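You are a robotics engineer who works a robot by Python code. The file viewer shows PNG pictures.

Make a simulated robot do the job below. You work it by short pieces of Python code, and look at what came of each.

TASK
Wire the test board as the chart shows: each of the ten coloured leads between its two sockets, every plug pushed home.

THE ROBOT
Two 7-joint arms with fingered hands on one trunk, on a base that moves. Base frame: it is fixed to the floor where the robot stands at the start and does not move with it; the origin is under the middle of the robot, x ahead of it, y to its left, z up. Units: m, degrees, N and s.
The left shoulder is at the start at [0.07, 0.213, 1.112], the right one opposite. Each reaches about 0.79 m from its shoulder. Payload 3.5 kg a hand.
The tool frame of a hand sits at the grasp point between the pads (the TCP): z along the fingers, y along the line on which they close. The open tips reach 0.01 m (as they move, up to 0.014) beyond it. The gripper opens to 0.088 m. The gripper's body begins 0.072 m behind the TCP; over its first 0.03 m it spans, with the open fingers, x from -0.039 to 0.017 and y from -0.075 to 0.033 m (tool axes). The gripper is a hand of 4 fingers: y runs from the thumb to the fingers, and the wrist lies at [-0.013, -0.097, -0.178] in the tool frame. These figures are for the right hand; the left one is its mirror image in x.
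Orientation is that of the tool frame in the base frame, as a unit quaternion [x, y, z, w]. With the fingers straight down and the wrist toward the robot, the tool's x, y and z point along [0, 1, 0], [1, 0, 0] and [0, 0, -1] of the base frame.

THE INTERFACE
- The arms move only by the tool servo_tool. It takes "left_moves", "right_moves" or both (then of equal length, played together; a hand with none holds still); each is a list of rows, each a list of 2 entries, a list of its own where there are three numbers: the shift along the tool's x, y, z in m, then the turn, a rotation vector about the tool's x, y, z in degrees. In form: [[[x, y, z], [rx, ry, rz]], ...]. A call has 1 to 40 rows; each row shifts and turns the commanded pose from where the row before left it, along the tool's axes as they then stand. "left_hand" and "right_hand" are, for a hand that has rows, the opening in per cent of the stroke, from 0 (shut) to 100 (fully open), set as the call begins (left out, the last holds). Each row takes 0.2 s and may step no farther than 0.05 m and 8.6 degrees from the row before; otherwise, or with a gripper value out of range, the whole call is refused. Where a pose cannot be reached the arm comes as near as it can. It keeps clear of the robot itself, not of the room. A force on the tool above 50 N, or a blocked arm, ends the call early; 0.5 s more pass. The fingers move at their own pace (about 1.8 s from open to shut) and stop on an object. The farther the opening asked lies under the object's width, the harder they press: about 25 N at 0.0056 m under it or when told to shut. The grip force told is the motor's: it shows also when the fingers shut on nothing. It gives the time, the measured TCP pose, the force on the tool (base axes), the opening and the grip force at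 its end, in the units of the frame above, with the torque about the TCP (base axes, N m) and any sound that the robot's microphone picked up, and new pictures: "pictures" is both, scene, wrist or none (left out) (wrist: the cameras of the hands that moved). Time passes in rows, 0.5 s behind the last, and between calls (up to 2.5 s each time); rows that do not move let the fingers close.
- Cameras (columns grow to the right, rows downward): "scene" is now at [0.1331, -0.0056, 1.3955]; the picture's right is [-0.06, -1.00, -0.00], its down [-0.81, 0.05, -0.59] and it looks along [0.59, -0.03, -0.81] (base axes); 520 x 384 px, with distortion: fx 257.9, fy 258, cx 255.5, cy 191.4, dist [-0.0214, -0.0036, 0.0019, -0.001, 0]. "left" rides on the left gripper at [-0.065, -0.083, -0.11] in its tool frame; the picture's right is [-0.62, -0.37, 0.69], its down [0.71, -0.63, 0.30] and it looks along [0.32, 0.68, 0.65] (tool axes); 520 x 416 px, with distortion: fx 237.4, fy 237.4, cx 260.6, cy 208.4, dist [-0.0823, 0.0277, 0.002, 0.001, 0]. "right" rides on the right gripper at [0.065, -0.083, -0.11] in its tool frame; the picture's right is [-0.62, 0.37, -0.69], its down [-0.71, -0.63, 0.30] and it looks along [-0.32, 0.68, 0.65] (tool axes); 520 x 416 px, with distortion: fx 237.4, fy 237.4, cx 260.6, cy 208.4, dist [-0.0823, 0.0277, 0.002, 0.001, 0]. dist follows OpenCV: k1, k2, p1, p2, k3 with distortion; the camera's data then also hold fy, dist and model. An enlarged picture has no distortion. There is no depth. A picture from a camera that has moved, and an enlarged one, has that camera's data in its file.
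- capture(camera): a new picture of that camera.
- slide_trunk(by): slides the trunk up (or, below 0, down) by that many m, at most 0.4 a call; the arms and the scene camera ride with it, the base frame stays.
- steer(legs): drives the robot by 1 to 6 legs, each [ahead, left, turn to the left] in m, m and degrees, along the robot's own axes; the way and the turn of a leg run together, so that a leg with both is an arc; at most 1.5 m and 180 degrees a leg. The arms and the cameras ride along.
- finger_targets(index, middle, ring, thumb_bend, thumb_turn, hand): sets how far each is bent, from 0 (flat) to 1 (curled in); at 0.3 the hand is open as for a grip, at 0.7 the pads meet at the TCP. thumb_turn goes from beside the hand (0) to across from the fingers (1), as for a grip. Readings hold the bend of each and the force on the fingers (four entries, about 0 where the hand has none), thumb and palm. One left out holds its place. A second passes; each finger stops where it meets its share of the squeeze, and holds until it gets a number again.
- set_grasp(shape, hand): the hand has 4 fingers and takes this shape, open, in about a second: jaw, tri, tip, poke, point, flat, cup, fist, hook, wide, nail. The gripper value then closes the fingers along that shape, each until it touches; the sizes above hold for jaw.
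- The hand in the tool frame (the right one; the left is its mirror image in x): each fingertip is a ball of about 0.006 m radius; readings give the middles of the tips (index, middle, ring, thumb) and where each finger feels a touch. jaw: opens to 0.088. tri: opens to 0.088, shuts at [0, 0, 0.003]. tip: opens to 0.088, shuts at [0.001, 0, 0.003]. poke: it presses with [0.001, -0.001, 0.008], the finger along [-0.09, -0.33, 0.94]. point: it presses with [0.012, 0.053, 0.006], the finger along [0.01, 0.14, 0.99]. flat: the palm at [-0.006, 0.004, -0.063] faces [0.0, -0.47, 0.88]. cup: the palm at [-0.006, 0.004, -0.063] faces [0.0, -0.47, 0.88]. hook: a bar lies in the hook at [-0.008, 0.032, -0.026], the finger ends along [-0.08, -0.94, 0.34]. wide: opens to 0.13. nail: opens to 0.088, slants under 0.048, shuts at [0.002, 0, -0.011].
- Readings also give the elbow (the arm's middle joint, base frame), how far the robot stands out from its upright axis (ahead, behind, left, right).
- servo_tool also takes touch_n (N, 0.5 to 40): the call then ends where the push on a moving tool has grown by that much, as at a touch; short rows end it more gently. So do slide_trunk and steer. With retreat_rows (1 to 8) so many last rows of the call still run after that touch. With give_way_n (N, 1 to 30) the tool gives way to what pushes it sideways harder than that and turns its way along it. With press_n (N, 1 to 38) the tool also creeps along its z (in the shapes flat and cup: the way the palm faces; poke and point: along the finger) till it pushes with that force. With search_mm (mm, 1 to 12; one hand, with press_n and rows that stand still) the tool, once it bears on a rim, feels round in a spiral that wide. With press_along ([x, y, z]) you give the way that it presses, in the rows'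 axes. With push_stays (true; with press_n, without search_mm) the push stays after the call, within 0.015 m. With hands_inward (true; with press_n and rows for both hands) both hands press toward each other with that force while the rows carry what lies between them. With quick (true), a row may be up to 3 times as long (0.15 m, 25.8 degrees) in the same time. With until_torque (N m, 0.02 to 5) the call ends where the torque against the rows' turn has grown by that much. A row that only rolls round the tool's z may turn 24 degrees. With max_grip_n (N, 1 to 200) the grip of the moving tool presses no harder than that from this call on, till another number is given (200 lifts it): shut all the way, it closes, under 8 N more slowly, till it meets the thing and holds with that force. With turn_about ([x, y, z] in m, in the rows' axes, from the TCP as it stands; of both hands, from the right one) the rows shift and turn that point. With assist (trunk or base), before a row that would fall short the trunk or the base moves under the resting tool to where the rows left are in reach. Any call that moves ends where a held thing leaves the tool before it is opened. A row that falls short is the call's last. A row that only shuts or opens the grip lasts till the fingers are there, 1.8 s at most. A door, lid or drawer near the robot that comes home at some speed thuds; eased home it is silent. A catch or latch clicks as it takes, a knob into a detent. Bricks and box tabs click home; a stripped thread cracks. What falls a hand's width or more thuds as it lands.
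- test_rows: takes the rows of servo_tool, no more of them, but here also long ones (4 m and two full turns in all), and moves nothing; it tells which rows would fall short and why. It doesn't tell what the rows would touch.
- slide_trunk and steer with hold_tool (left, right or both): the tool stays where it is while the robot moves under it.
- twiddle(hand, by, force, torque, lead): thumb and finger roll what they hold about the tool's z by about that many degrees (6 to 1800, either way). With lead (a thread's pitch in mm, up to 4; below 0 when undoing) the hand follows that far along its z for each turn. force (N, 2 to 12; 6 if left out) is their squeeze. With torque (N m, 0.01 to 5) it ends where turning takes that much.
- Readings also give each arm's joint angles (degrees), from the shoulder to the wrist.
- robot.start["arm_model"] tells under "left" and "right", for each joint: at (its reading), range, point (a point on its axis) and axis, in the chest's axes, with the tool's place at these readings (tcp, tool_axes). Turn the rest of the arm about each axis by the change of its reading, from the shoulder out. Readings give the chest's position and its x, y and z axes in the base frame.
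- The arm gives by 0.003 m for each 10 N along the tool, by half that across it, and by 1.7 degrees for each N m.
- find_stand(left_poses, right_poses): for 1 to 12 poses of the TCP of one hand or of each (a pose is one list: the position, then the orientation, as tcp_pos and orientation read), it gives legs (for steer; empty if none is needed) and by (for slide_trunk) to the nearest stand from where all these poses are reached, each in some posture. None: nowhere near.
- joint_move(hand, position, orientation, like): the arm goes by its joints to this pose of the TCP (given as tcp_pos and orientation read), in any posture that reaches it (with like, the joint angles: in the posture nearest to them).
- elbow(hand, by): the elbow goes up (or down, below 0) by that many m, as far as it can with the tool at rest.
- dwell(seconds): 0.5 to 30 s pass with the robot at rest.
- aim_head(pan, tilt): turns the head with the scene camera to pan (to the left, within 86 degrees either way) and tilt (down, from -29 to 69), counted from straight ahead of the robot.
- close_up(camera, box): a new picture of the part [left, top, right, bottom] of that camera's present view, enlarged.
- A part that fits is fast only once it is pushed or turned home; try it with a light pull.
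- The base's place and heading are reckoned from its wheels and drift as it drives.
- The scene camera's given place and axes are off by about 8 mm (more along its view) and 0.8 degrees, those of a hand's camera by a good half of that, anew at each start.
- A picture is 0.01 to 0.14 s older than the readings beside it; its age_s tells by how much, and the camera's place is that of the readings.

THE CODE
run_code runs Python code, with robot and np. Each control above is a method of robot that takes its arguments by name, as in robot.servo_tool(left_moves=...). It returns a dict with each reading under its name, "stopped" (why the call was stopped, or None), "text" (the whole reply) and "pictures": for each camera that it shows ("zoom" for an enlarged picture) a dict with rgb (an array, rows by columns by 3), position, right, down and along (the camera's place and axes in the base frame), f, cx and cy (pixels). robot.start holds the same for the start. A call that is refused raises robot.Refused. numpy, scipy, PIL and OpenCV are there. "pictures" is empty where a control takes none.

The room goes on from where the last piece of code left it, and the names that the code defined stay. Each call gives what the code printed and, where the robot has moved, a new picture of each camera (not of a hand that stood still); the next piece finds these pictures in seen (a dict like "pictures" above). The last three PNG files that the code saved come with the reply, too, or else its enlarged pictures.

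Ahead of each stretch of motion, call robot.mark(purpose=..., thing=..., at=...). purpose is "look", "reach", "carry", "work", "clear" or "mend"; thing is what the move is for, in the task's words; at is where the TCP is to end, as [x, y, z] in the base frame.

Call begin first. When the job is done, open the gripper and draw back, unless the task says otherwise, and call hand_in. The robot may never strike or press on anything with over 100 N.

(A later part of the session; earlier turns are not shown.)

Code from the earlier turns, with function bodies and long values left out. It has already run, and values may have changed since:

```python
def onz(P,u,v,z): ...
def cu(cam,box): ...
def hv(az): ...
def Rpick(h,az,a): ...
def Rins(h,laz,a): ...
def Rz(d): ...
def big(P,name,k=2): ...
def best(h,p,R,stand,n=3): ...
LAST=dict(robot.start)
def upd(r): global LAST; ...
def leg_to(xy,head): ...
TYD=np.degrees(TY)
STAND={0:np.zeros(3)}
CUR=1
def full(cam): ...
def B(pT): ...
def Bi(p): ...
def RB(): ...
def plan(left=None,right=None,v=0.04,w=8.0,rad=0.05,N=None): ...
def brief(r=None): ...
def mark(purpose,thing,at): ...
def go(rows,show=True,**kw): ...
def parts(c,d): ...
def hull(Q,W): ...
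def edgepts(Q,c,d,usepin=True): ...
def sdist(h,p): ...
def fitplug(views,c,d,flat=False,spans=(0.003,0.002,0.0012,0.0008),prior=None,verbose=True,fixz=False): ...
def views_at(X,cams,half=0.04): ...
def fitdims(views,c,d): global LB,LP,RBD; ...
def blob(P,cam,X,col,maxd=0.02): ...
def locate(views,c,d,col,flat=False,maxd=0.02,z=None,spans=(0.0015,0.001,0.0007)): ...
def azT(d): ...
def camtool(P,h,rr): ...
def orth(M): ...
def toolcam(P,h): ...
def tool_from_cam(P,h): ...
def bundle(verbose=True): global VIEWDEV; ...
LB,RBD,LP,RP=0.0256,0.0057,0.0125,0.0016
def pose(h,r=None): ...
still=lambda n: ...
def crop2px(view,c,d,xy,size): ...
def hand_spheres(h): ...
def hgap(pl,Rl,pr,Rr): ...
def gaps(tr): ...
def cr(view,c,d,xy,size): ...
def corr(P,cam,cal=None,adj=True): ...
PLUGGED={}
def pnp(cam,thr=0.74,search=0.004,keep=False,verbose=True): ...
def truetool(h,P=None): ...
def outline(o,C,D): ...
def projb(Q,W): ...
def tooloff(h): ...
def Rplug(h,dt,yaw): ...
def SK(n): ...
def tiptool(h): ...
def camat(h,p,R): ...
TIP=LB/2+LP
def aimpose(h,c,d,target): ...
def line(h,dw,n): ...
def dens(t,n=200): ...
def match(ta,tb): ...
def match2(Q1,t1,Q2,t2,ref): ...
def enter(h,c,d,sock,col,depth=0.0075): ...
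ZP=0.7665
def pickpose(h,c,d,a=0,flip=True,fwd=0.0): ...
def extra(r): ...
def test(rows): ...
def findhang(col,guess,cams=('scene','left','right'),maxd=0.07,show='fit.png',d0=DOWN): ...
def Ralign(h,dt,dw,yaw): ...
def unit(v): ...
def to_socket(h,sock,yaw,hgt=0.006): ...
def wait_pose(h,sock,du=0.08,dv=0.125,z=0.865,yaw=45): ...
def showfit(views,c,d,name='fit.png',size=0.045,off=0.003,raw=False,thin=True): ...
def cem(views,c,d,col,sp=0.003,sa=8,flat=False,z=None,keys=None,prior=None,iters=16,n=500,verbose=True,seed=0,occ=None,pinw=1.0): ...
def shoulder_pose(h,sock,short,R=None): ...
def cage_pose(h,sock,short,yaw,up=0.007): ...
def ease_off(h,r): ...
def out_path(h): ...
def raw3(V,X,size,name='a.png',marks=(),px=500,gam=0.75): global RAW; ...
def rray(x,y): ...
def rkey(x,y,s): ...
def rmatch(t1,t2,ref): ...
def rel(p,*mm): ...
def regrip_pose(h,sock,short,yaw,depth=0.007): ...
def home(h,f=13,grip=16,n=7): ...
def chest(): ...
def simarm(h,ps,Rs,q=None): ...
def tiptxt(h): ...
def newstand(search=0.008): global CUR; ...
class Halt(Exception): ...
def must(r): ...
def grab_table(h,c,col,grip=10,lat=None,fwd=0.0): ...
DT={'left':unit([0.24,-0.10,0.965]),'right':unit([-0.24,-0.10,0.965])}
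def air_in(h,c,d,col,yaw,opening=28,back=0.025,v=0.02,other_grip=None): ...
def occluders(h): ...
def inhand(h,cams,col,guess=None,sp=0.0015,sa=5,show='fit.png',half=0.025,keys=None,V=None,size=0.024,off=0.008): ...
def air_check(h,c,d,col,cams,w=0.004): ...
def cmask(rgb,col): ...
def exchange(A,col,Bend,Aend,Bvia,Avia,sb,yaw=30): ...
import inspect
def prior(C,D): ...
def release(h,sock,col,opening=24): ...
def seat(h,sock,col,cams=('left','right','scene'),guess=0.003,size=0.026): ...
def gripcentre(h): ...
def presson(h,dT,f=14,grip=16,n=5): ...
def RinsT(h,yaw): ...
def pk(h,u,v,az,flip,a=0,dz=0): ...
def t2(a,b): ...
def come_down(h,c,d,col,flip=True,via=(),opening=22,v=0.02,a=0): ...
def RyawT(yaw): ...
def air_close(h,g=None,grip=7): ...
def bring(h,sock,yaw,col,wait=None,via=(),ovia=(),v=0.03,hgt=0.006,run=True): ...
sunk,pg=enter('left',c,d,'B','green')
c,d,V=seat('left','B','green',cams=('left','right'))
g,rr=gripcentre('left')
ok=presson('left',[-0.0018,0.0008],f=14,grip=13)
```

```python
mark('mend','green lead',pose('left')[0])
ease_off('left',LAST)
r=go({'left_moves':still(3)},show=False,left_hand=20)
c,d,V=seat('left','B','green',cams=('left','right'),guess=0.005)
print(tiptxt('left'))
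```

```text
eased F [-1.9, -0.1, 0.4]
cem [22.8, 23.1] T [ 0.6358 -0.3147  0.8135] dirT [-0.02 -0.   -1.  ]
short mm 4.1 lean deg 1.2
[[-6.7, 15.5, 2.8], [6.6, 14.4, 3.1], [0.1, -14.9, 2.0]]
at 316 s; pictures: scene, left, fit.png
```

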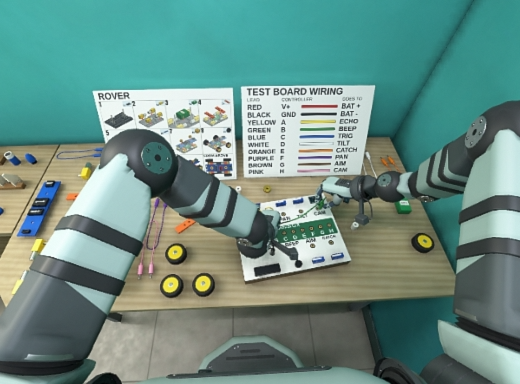

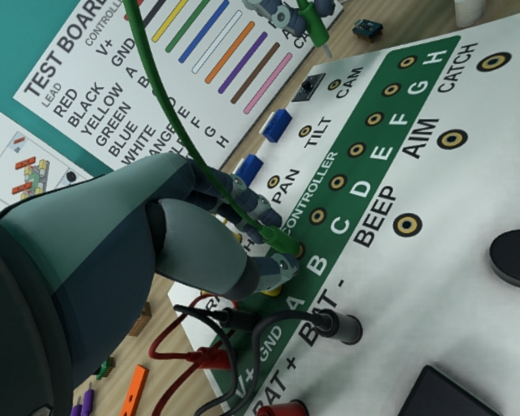

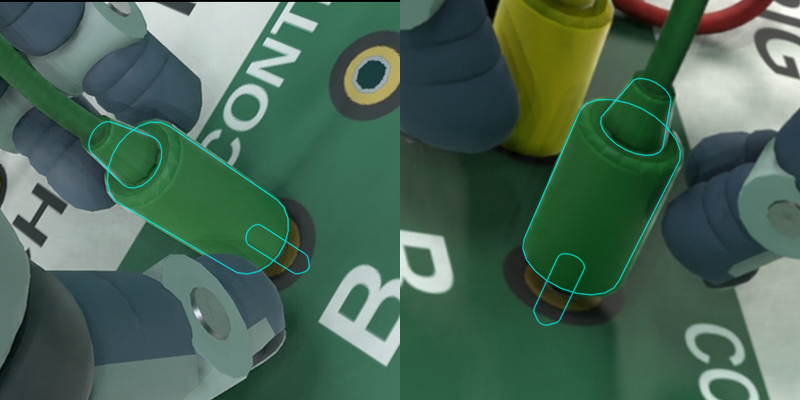

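```python
pg,Rg=regrip_pose('left','B',0.0041,-15)
print(np.round((Bi(pg)-Bi(pose('left')[0]))*1000,1))
rows,tr=plan(left=[(pg,Rg)],v=0.004)
mark('mend','green lead',pg)
must(go(rows,show=False))
r=go({'left_moves':still(1)},show=False,max_grip_n=14,left_hand=0)
def shove(h,dist,n=4,touch=22,grip=None,lat=(0,0),pre=1):
    p0,R=pose(h);kw={} if grip is None else {'max_grip_n':grip}
    r=go({h+'_moves':still(pre)+line(h,RB()@np.array([lat[0],lat[1],-dist]),n)},show=False,touch_n=touch,**kw)
    print('moved',np.round(RB().T@(pose(h)[0]-p0)*1000,1),'F',np.round(RB().T@np.array(r[h+'_contact_force']),1),tiptxt(h),r[h+'_finger forces'])
    return 'snap' in r['text']
r=go({'left_moves':still(2)},show=False)
print(tiptxt('left'),r['left_finger forces'],r['left_contact_force'],gripcentre('left'))
mark('work','green lead',pg-[0,0,0.004])
ok=shove('left',0.0041+0.008,pre=0);print(ok)
```

```text
[-0.1 -2.9  2.7]
[[-7.2, 7.9, 3.0], [8.2, 7.3, 3.6], [-0.1, -8.5, 2.3]] [4.0, 5.2, 0.0, 0.1, 8.0, 0.1] [0.4, 0.4, 0.9] (array([0.0003, 0.0014, 0.003 ]), np.float64(0.009877829227386286))
>> heard: snap
moved [ 0.9  0.5 -7.2] F [-0.2  3.4 13.9] [[-7.2, 7.9, 3.0], [8.0, 5.8, 2.4], [-1.0, -6.9, 1.4]] [6.8, 11.0, 0.1, 0.0, 15.2, 0.1]
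True
at 320 s; pictures: scene, left
```

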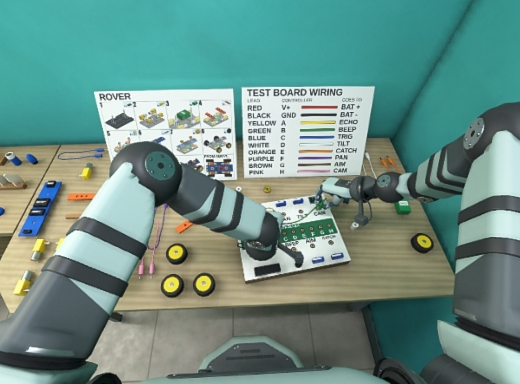

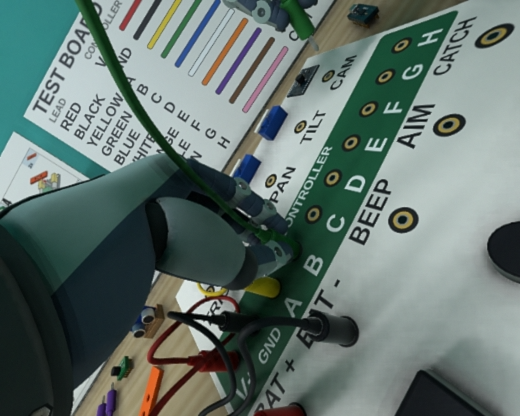

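```python
def swap(h,sock,col,sock2,yaw2,wait,via=(),ovia=(),v=0.025,opening=24,out=None):
    """h lets go at sock and goes to wait; the other hand brings its plug over sock2"""
    o='left' if h=='right' else 'right'
    if sock not in PLUGGED: release(h,sock,col)
    pre,Ri=to_socket(o,sock2,yaw2);wp,Rw=wait;po,Ro=pose(o)
    rows,tr=plan(**{h:(out or out_path(h))+[(B(x),Rw) for x in ovia]+[(wp,Rw)],o:[(B(x),Ri) for x in via]+[(pre+[0,0,0.03],Ri),(pre,Ri)]},v=v,rad=0.025)
    n=len(rows[h+'_moves'])
    rows[h+'_moves']=still(2)+rows[h+'_moves']+still(2);rows[o+'_moves']=still(4)+rows[o+'_moves']
    t2={h:([pose(h)[0]]*2+list(tr[h][0])+[tr[h][0][-1]]*2,[pose(h)[1]]*2+list(tr[h][1])+[tr[h][1][-1]]*2),o:([po]*4+list(tr[o][0]),[Ro]*4+list(tr[o][1]))}
    G=gaps(t2);print(n,'gap',np.round(G.min(),3));assert test(rows) and G.min()>0.02
    mark('carry',col+' lead',pre)
    must(go(rows,**{h+'_hand':opening}));print(tiptxt(o))
swap('left','B','green','BEEP',30,wait_pose('left','BEEP',du=0.055,dv=0.125,z=0.9),via=[[0.63,-0.42,0.88]])
```

```text
eased F [0.7, 2.9, 0.0]
10 gap 0.092
TEST: every row is in reach
left T [ 0.6421 -0.2393  0.9009] F [0.2, -0.2, -0.6] w 0.0233 gf 0.1 q [114.0, 18.0, 38.2, 112.6, 4.9, 16.8, -49.4] elb [0.52 0.06 1.28]
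right T [ 0.5895 -0.3643  0.837 ] F [0.1, -0.6, -0.2] w 0.0045 gf 4.6 q [112.6, 13.5, -3.8, 126.2, -41.9, 37.7, -61.2] elb [ 0.52 -0.52  1.27]
[[6.8, 7.8, 4.0], [-8.7, 3.9, 2.7], [-0.5, -10.6, 1.9]]
at 326 s; pictures: scene, right, left
```

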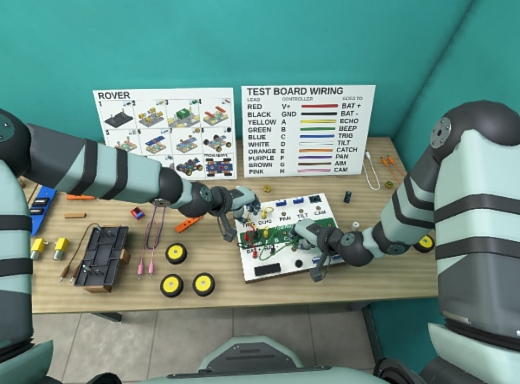

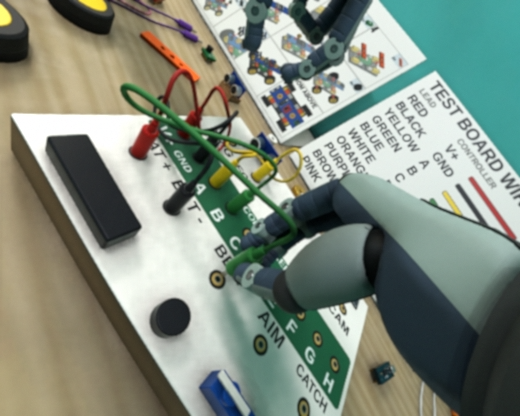

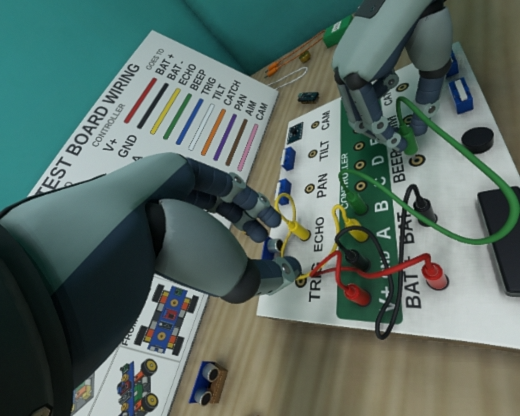

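```python
c,d,V=inhand('right',['left','right'],'green')
print('tip',Bi(c+d*TIP),'sock',Bi(SK('BEEP')))
raw3(V,c+d*(TIP-0.008),0.02,'a.png',marks=[c+d*TIP,SK('BEEP')],gam=0.7)
```

```text
cem [25.8, 22.1] T [ 0.5896 -0.3624  0.8271] dirT [ 0.022 -0.007 -1.   ]
right in hand c [ 0.0016 -0.0013  0.0088] d [-0.1353 -0.1159  0.984 ] tip [-0.0018 -0.0042  0.0337] depth from rear mm 7.1
tip [ 0.5902 -0.3626  0.8019] sock [ 0.5886 -0.364   0.7965]
at 326 s; pictures: fit.png, a.png
```

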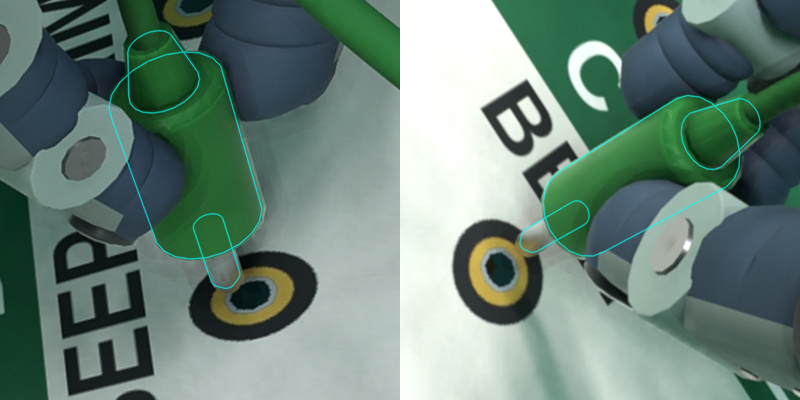

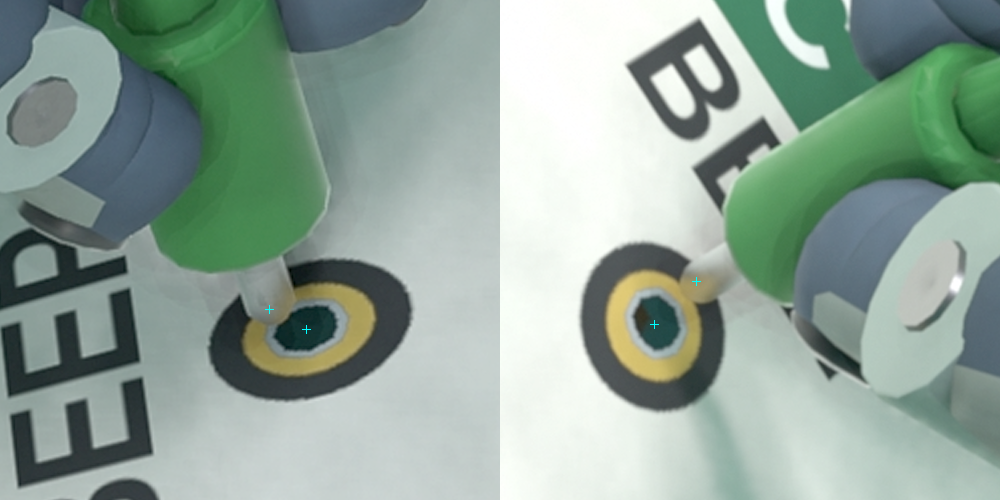

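```python
sunk,pg=enter('right',c,d,'BEEP','green')
if sunk>0.004:
    ok=shove('right',LP-sunk+0.008,n=5,grip=15,pre=2);print('snap',ok)
```

```text
rows 8 tip depth mm 9.0 F [0.5, 0.5, 1.7]
>> heard: snap
moved [ 2.6 -0.  -6.7] F [ 3.1 -3.2 10.8] [[7.4, 8.2, 3.3], [-6.3, 3.6, 3.0], [-0.2, -9.3, 1.0]] [10.4, 14.9, 0.0, 0.1, 15.4, 0.0]
snap True
at 329 s; pictures: scene, right
```

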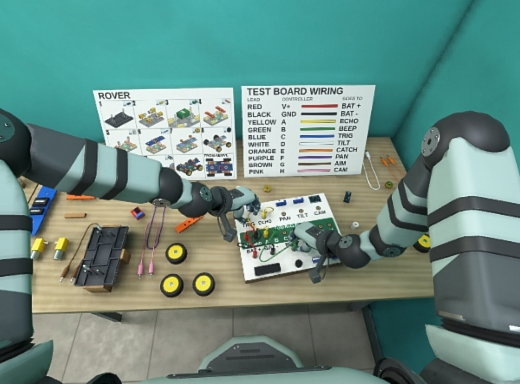

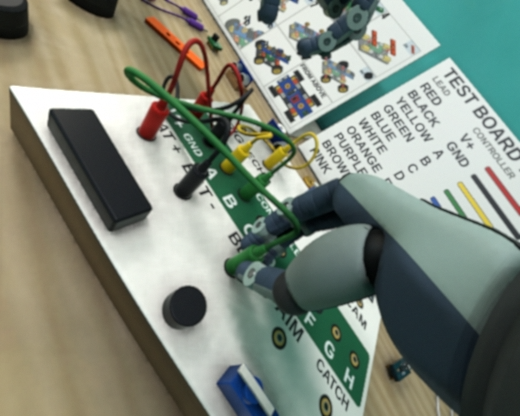

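```python
PLUG_TMP=None
F=full('scene');Qs=corr(F,'scene')
P2=cu('scene',[45,80,145,190]);big(P2,'a.png')
P3=cu('scene',[60,270,400,384]);big(P3,'b.png')
BP=[]
for c0 in([0.99,0.315,ZP],[1.02,0.315,ZP]):
    V=views_at(B(c0),['scene'],half=0.03)
    c,d=cem(V,B(c0),RB()@hv(-91),'blue',sp=0.005,sa=6,flat=True,z=ZP);BP.append((c,d,V))
showfit(BP[0][2],BP[0][0],BP[0][1],size=0.04)
print(P2['rgb'].shape,P3['rgb'].shape)
```

```text
cem [4.7] T [1.0404 0.346  0.7665] dirT [ 0.923 -0.386  0.   ]
cem [5.0] T [1.0466 0.3154 0.7665] dirT [ 0.007 -1.     0.   ]
(385, 520, 3) (385, 520, 3)
at 329 s; pictures: a.png, b.png, fit.png
```

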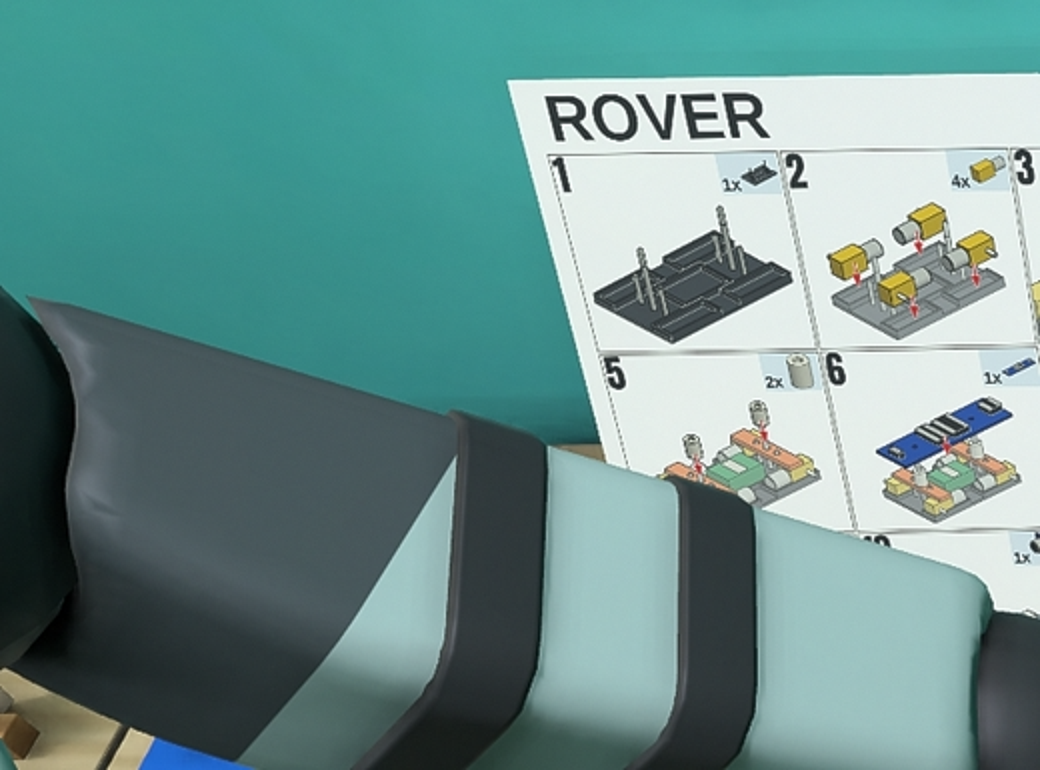

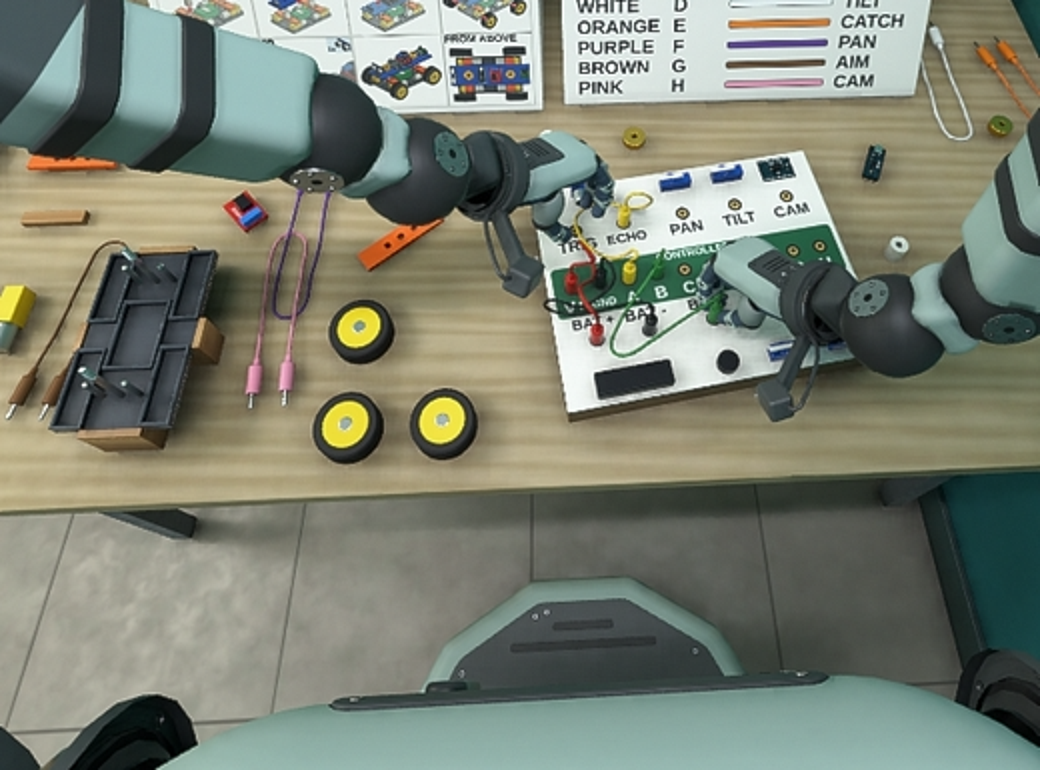

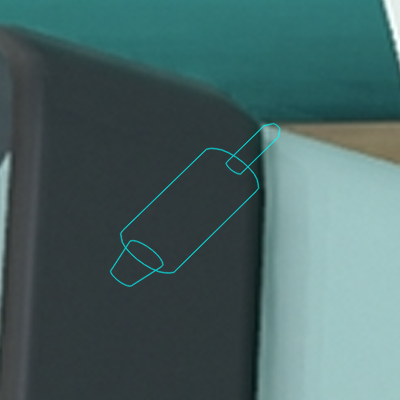

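```python
Q3=corr(P3,'scene');Q2=corr(P2,'scene')
for q in[(190,538),(195,518),(885,505),(985,660),(925,500)]: print('floor',np.round(Bi(onz(Q3,q[0]/2,q[1]/2,0.0)),3))
print('poster TL',np.round(Bi(onz(Q2,254,40,1.026)),3),'poster BR',np.round(Bi(onz(Q3,543/2,110/2,0.7605)),3))
print('base front',[np.round(Bi(onz(Q3,580/2,578/2,z)),3) for z in(0.15,0.3)])
print('base now',Bi(np.array(LAST['chest position'])))
res=[]
bl=pk('left',0.99,0.31,-91,True,a=-10);blu=pk('left',0.93,0.33,-91,True,dz=0.33)
for yaw in(0,-15,-30):
  for u in(0.22,0.25,0.28):
    for v in(-0.1,-0.03,0.05):
      for z in(1.19,1.1,1.02):
        m=best('left',*bl,(u,v,yaw,z),2)
        if m>10: res.append((yaw,u,v,z,round(m),round(best('left',*blu,(u,v,yaw,z),2))))
for r_ in res: print(r_)
```

```text
floor [0.55 0.44 0.  ]
floor [0.581 0.44  0.   ]
floor [ 0.551 -0.775 -0.   ]
floor [ 0.317 -0.877  0.   ]
floor [ 0.556 -0.848  0.   ]
poster TL [1.016 0.216 1.026] poster BR [ 0.87  -0.203  0.76 ]
base front [array([ 0.445, -0.229,  0.15 ]), array([ 0.43, -0.23,  0.3 ])]
base now [ 0.1822 -0.2336  1.1886]
(0, 0.25, 0.05, 1.02, 21, 28)
(0, 0.28, -0.03, 1.02, 34, 33)
(0, 0.28, 0.05, 1.1, 36, 29)
(0, 0.28, 0.05, 1.02, 44, 29)
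(-15, 0.22, 0.05, 1.1, 24, 33)
(-15, 0.22, 0.05, 1.02, 40, 31)
(-15, 0.25, -0.03, 1.1, 32, 20)
(-15, 0.25, -0.03, 1.02, 44, 25)
(-15, 0.25, 0.05, 1.19, 17, 26)
(-15, 0.25, 0.05, 1.1, 48, 22)
(-15, 0.25, 0.05, 1.02, 57, 20)
(-15, 0.28, -0.1, 1.1, 30, 22)
(-15, 0.28, -0.1, 1.02, 43, 25)
(-15, 0.28, -0.03, 1.19, 26, 20)
(-15, 0.28, -0.03, 1.1, 51, 14)
(-15, 0.28, -0.03, 1.02, 57, 17)
(-15, 0.28, 0.05, 1.19, 44, 22)
(-15, 0.28, 0.05, 1.1, 62, 16)
(-15, 0.28, 0.05, 1.02, 56, 14)
(-30, 0.22, -0.03, 1.1, 31, 13)
(-30, 0.22, -0.03, 1.02, 44, 19)
(-30, 0.22, 0.05, 1.19, 25, 16)
(-30, 0.22, 0.05, 1.1, 50, 12)
(-30, 0.22, 0.05, 1.02, 54, 12)
(-30, 0.25, -0.1, 1.1, 22, 10)
(-30, 0.25, -0.1, 1.02, 39, 16)
(-30, 0.25, -0.03, 1.19, 23, 15)
(-30, 0.25, -0.03, 1.1, 50, 10)
(-30, 0.25, -0.03, 1.02, 46, 10)
(-30, 0.25, 0.05, 1.19, 47, 12)
(-30, 0.25, 0.05, 1.1, 63, 24)
(-30, 0.25, 0.05, 1.02, 47, 8)
(-30, 0.28, -0.1, 1.1, 45, 7)
(-30, 0.28, -0.1, 1.02, 40, 13)
(-30, 0.28, -0.03, 1.19, 45, 22)
(-30, 0.28, -0.03, 1.1, 61, 7)
(-30, 0.28, -0.03, 1.02, 39, 9)
(-30, 0.28, 0.05, 1.19, 60, 9)
(-30, 0.28, 0.05, 1.1, 59, 7)
(-30, 0.28, 0.05, 1.02, 41, 16)
at 329 s; pictures: none, as the robot has not moved
```

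```python
release('right','BEEP','green')
ST_BLUE=(0.25,0.05,-10)
def relpose(pT,RT,st_to,dz=0.):
    """pose (base frame) to take now so that it is at pT,RT (bench) once the robot stands at st_to and the trunk has moved by dz"""
    cp=Bi(np.array(LAST['chest position']));ax=RB().T@np.array(LAST['chest axes'][0]);y0=np.degrees(np.arctan2(ax[1],ax[0]))
    Rr=Rz(y0-st_to[2]);p=Rr@(np.array(pT)-[st_to[0],st_to[1],dz])+[cp[0],cp[1],0]
    return B(p),RB()@Rr@RT
pl,Rl=relpose([0.86,0.33,0.885],Rpick('left',89,-10),ST_BLUE,-0.08)
print(Bi(pl))
sbR=(B([0.655,-0.445,1.0]),RB()@Rins('right',-60,76))
rows,tr=plan(left=[(B([0.68,-0.08,0.965]),Rl),(pl,Rl)],right=out_path('right')+[sbR],v=0.035,rad=0.03)
rows['right_moves']=still(2)+rows['right_moves'];rows['left_moves']=rows['left_moves']+still(2)
assert test(rows) and gaps(tr).min()>0.02
mark('reach','blue lead',pl)
must(go(rows,right_hand=30))
```

```text
eased F [2.3, -0.4, -1.0]
[0.7338 0.149  0.965 ]
TEST: every row is in reach
left T [0.7338 0.1486 0.9643] F [0.2, 0.1, -0.1] w 0.0233 gf 0.0 q [136.7, 55.1, 18.2, 96.9, 23.5, -0.6, -39.4] elb [0.39 0.22 1.3 ]
right T [ 0.6548 -0.4445  1.0014] F [0.1, 0.0, 0.1] w 0.0283 gf 0.1 q [144.9, 14.2, -17.7, 114.9, -36.4, -10.1, -35.5] elb [ 0.44 -0.52  1.41]
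at 335 s; pictures: scene, right, left
```

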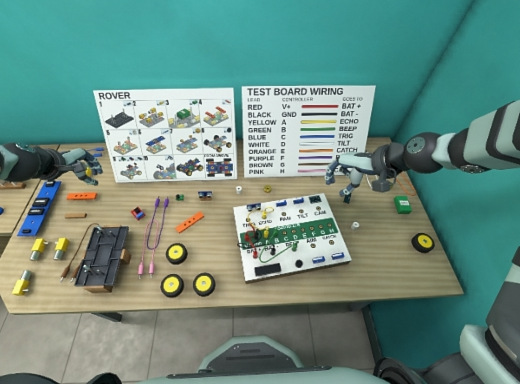

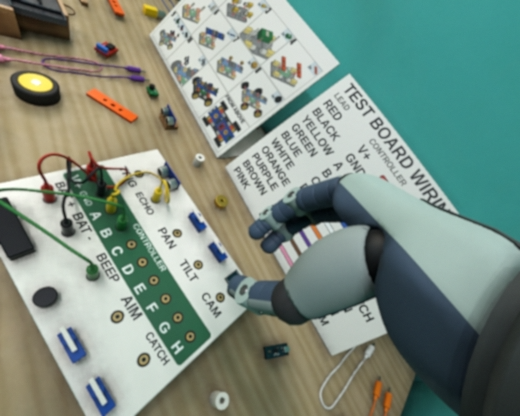

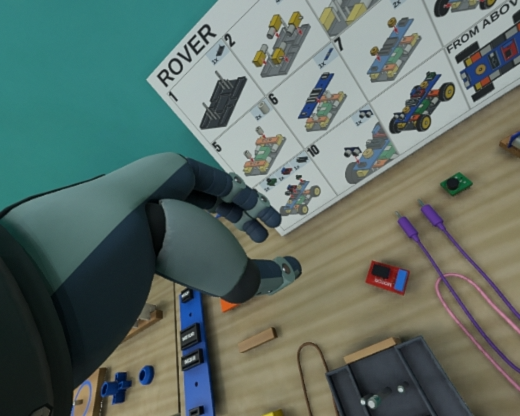

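```python
print(TYD,STAND[CUR])
HOME_ODO=list(LAST['robot x, y, heading'])
def drive(st,purpose,thing,at,**kw):
    cp=np.array(LAST['robot x, y, heading'])
    tgt=B([st[0],st[1],0])[:2];hd=np.degrees(np.arctan2(RB()[1,0],RB()[0,0]))+st[2]
    leg=leg_to(tgt,hd);print('leg',np.round(leg,3));mark(purpose,thing,at)
    r=upd(robot.steer(legs=[leg],**kw));print(r.get('stopped'),r['robot x, y, heading'],r['stands out']);return r
must(drive(ST_BLUE,'reach','blue lead',B([0.86,0.33,0.885])))
must(upd(robot.slide_trunk(by=-0.08)));brief()
newstand(0.012)
```

```text
15.683956739649897 [-0.0027  0.002   0.0046]
leg [  0.046   0.289 -10.251]
None [0.2181, 0.1145, 5.8] [0.602, 0.265, 0.522, 0.399]
left T [0.8612 0.3261 0.8846] F [0.7, -0.4, -0.9] w 0.0233 gf 0.1 q [136.9, 55.1, 18.2, 97.2, 23.6, -0.4, -39.2] elb [0.54 0.45 1.22]
right T [ 0.6788 -0.2458  0.9223] F [0.9, 0.4, 0.3] w 0.0283 gf 0.0 q [145.0, 14.3, -17.9, 114.8, -36.5, -10.3, -35.5] elb [ 0.45 -0.29  1.33]
stand 3 9 sockets, shift mm [-1.9 -1.6] -> [-4.61  0.74  0.23] rms 0.04
stand 3 9 sockets, shift mm [0. 0.] -> [-4.59  0.55  0.26] rms 0.04
at 339 s; pictures: scene, right, left, 1853_zoom.png, 1855_zoom.png, 1856_zoom.png
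```

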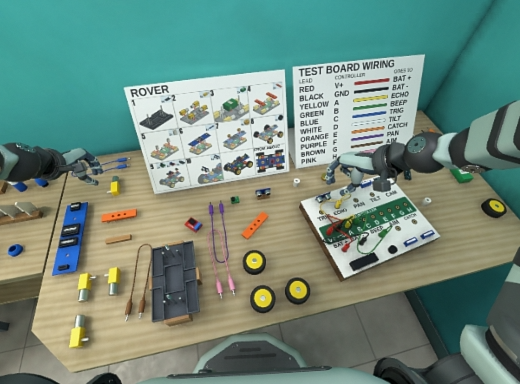

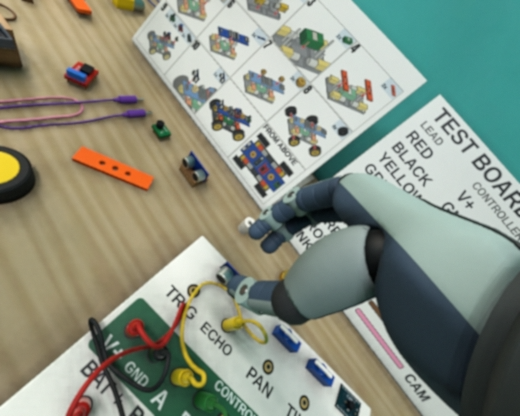

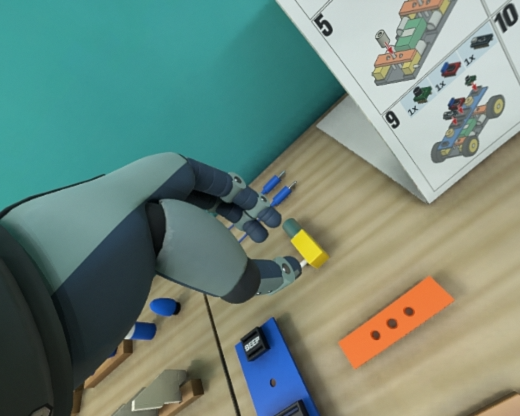

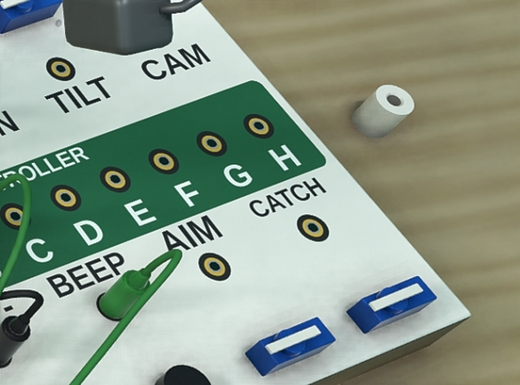

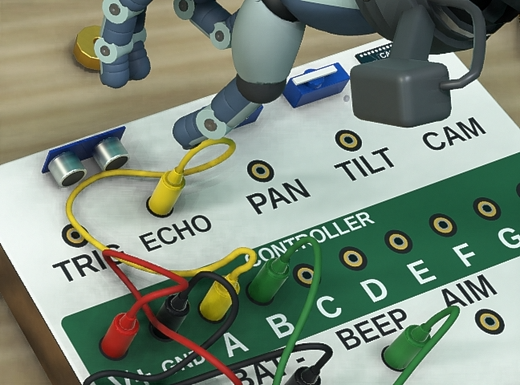

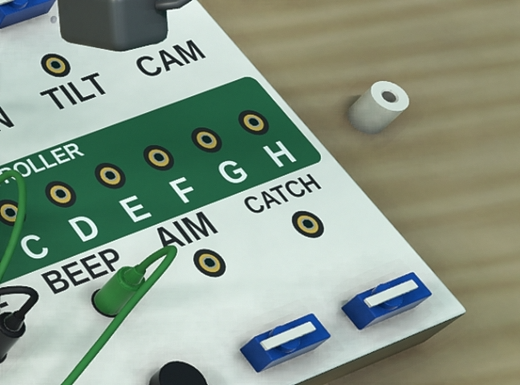

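```python
BP=[]
for c0 in([0.99,0.315,ZP],[1.02,0.315,ZP]):
    V=views_at(B(c0),['scene','left'],half=0.04)
    c,d=cem(V,B(c0),RB()@hv(-91),'blue',sp=0.005,sa=6,flat=True,z=ZP);BP.append((c,d,V))
showfit(BP[0][2],BP[0][0],BP[0][1],size=0.05)
Fl=full('left');Ql=corr(Fl,'left');Fs=full('scene');Qs=corr(Fs,'scene')
print('poster BL',np.round(Bi(onz(Ql,429,204,0.7605)),3),np.round(Bi(onz(Qs,153,194,0.7605)),3),'foot',np.round(Bi(onz(Ql,316,126,0.7605)),3))
print('wall',np.round(Bi(onz(Ql,300,137,0.7605)),3),'motor',np.round(Bi(onz(Ql,290,226,0.775)),3),np.round(Bi(onz(Ql,318,258,0.775)),3))
```

```text
cem [15.2, 36.9] T [0.9984 0.3185 0.7665] dirT [ 0.064 -0.998  0.   ]
cem [14.8, 35.3] T [1.0284 0.3201 0.7665] dirT [ 0.067 -0.998  0.   ]
poster BL [0.868 0.215 0.76 ] [0.873 0.222 0.76 ] foot [1.06  0.216 0.76 ]
wall [1.067 0.243 0.76 ] motor [0.945 0.332 0.775] [0.891 0.328 0.775]
at 339 s; pictures: fit.png
```

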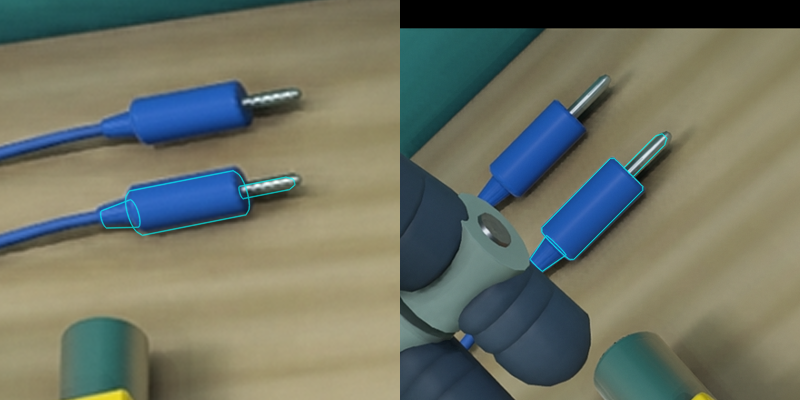

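```python
c,d=BP[0][:2]
pg,Rg=pickpose('left',c,d,a=-10,flip=True)
c,d=come_down('left',c,d,'blue',via=[(B([0.97,0.325,0.86]),Rg)],a=-10,v=0.025)
```

```text
TEST: every row is in reach
left T [1.0002 0.3183 0.785 ] F [0.5, -1.7, 0.7] w 0.0194 gf 0.1 q [93.1, 31.1, 29.7, 40.2, 9.3, -19.4, -27.6] elb [0.64 0.34 1.1 ]
right T [ 0.6821 -0.2434  0.9212] F [0.0, 0.3, 0.6] w 0.0283 gf 0.0 q [145.0, 14.2, -17.8, 115.0, -36.4, -10.1, -35.6] elb [ 0.45 -0.28  1.33]
cem [25.1] T [0.9984 0.319  0.7665] dirT [ 0.047 -0.999  0.   ]
shift mm [0.  0.4 0. ] in tool [ 2.6 -0.7 17.4] [-0.98 -0.01  0.18] [[0.5, 15.5, 3.0], [-0.2, -15.8, 1.6]]
at 343 s; pictures: scene, left, fit.png
```

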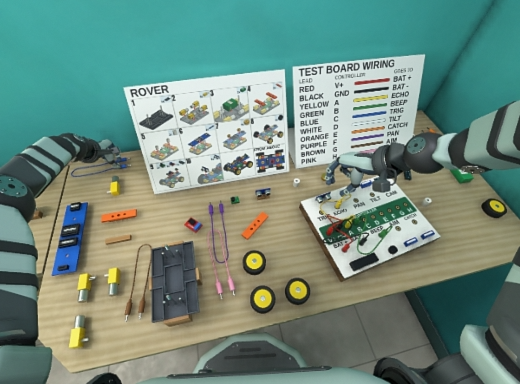

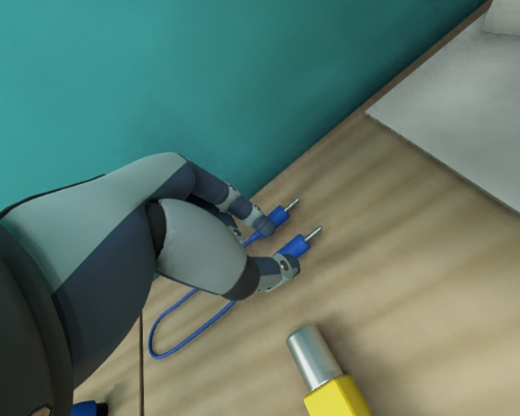

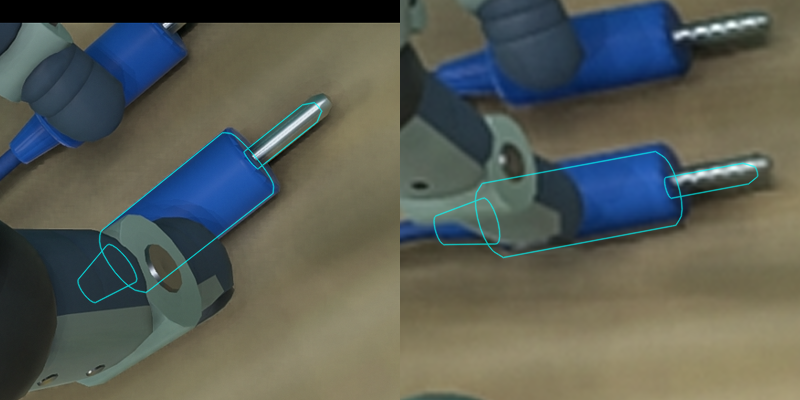

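```python
grab_table('left',c,'blue')
ST_HOME=(0.18,-0.233,0)
p,R=pose('left')
pA,RA=relpose([0.605,-0.345,1.18],RB().T@RyawT(-86),ST_HOME)
print(Bi(pA))
rows,tr=plan(left=[(p+[0,0,0.03],R),(B([0.98,0.33,0.95]),R),(B([0.93,0.31,1.13]),RyawT(-10)),(B([0.76,0.12,1.185]),RyawT(-55)),(pA,RA)],v=0.04,rad=0.06)
rows['left_moves']=still(2)+rows['left_moves']
print(len(rows['left_moves']),gaps(tr).min());assert test(rows)
```

```text
down F [0.0, -0.9, 1.2] [0.0, 0.0, 0.0, 0.0, 1.7, 0.0] ball z 0.767
shut w 0.009 F [-0.8, 0.7, 3.6] [5.9, 0.1, 0.0, 0.0, 8.2, 0.0] [[-0.5, 9.5, 2.7], [0.0, -10.3, 2.7]]
[ 0.6524 -0.1358  1.18  ]
28 0.14034446370318007
TEST: every row is in reach
at 346 s; pictures: scene, left
```

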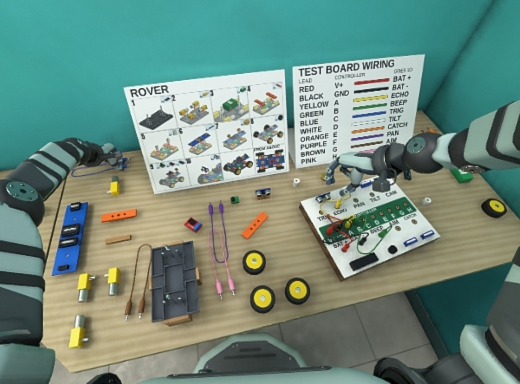

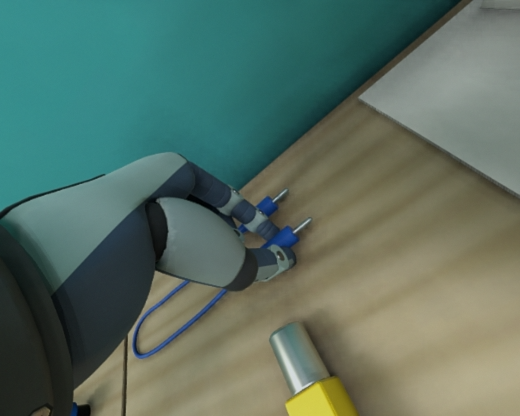

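```python
mark('carry','blue lead',pA)
must(go(rows));print(tiptxt('left'),LAST['left_finger forces'])
assert LAST['left_grip_width']>0.003
must(drive(ST_HOME,'carry','blue lead',B([0.605,-0.345,1.18])));brief()
```

```text
left T [ 0.65   -0.138   1.1756] F [-0.3, -0.1, 0.2] w 0.0098 gf 4.5 q [149.4, 3.8, 56.0, 79.5, 6.5, -54.8, -48.4] elb [0.51 0.22 1.36]
right T [ 0.6816 -0.2464  0.9202] F [0.3, -0.1, 0.3] w 0.0283 gf 0.1 q [145.0, 14.2, -17.8, 114.8, -36.4, -10.3, -35.5] elb [ 0.45 -0.29  1.33]
[[-0.5, 9.5, 2.7], [-2.2, -11.2, 2.2]] [3.8, 0.1, 0.0, 0.0, 3.7, 0.0]
leg [-0.042 -0.288 10.141]
None [0.2329, -0.1708, 16.3] [0.53, 0.265, 0.279, 0.4]
left T [ 0.6088 -0.3451  1.1748] F [-0.8, 0.5, -0.6] w 0.0086 gf 4.3 q [149.5, 3.8, 56.1, 79.6, 6.5, -54.8, -48.3] elb [ 0.42 -0.03  1.36]
right T [ 0.6589 -0.4478  0.9219] F [0.4, 0.6, -0.6] w 0.0283 gf 0.0 q [145.0, 14.2, -17.8, 114.8, -36.4, -10.3, -35.5] elb [ 0.44 -0.53  1.33]
at 356 s; pictures: scene, right, left
```

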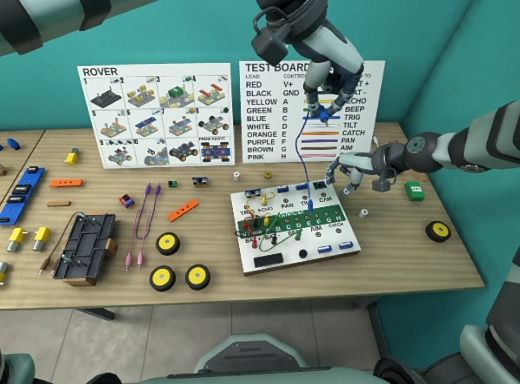

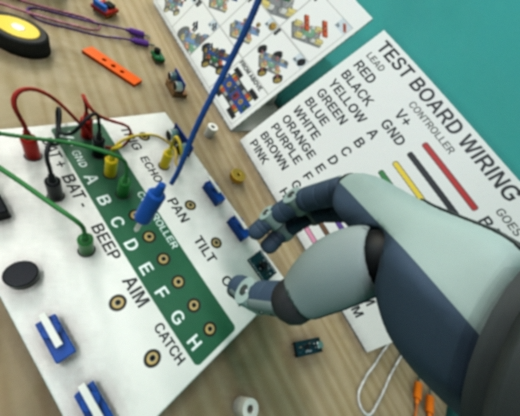

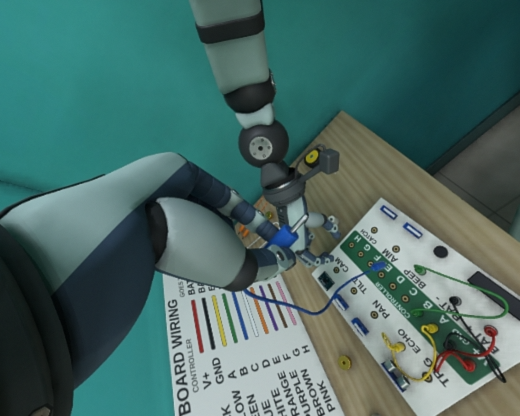

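```python
newstand(0.012)
c,d,V=findhang('blue',B([0.66,-0.36,0.89]))
```

```text
stand 4 11 sockets, shift mm [-0.8  4.4] -> [-5.31  2.83  0.51] rms 0.04
stand 4 11 sockets, shift mm [-0.1  0. ] -> [-5.35  2.8   0.52] rms 0.08
blob [ 0.6668 -0.3508  0.8872] miss [2.3 0.8 1.5]
cem [9.0, 13.3, 23.3] T [ 0.6676 -0.3512  0.8872] dirT [-0.037  0.034 -0.999]
at 364 s; pictures: fit.png
```

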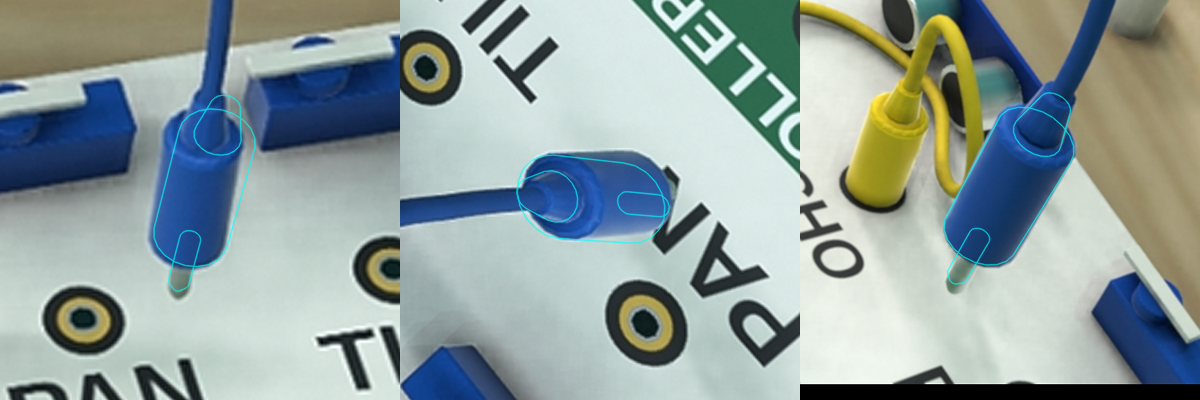

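```python
c,d,V=findhang('blue',c)
print(tiptxt('left'),LAST['left_finger forces'])
```

```text
blob [ 0.6685 -0.35    0.8872] miss [0.4 0.5 0.2]
cem [20.8, 20.8, 26.2] T [ 0.6688 -0.3502  0.8858] dirT [-0.072 -0.02  -0.997]
[[-0.5, 9.5, 2.7], [-0.4, -10.3, 2.6]] [3.7, 0.1, 0.0, 0.1, 3.8, 0.0]
at 364 s; pictures: fit.png
```

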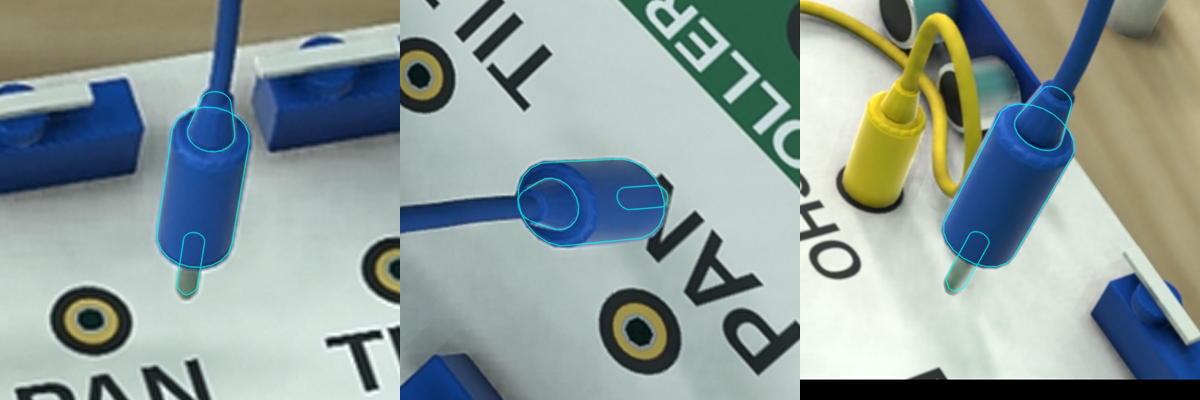

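```python
DT['right']=unit([-0.30,-0.10,0.949]);DT['left']=unit([0.27,-0.10,0.958])
Rg=air_in('right',c,d,'blue',30)
c,d,g=air_check('right',c,d,'blue',['left','right'])
```

```text
rows 9 gap 0.101
TEST: every row is in reach
cem [20.6, 12.3] T [ 0.6707 -0.35    0.8852] dirT [-0.081 -0.029 -0.996]
moved mm [ 1.8  0.7 -0.6] grip point in tool mm [-1.4  0.1  2.1] d [-0.3018 -0.1143  0.9465] tips [[7.6, 18.1, 2.9], [-6.4, 17.4, 4.2], [0.0, -19.0, 3.6]]
at 367 s; pictures: scene, right, fit.png
```

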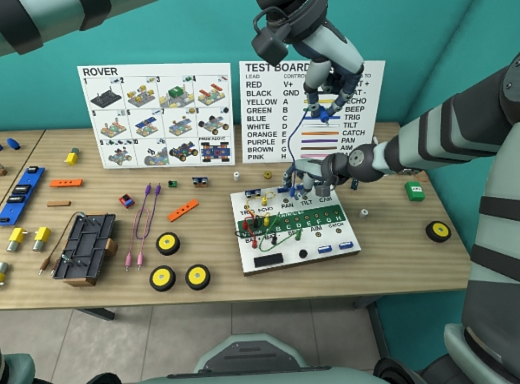

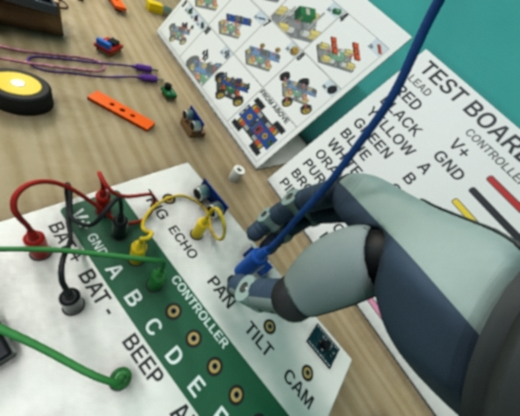

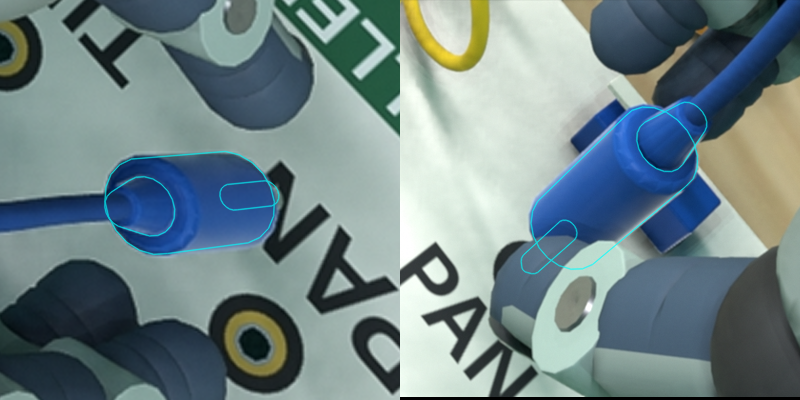

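```python
air_close('right',g,grip=8)
c,d,V=inhand('right',['left','right','scene'],'blue',sa=7)
```

```text
shut w 0.0039 6.5 [2.9, 6.8, 0.0, 0.0, 6.7, 0.1] [[6.6, 3.6, 1.7], [-7.3, 8.4, 4.1], [0.9, -6.4, 1.7]]
cem [13.3, 15.1, 13.6] T [ 0.6722 -0.3479  0.885 ] dirT [-0.238  0.065 -0.969]
right in hand c [-0.0012  0.002   0.0077] d [-0.1432 -0.207   0.9678] tip [-0.0048 -0.0032  0.0322] depth from rear mm 8.6
at 370 s; pictures: scene, right, fit.png
```

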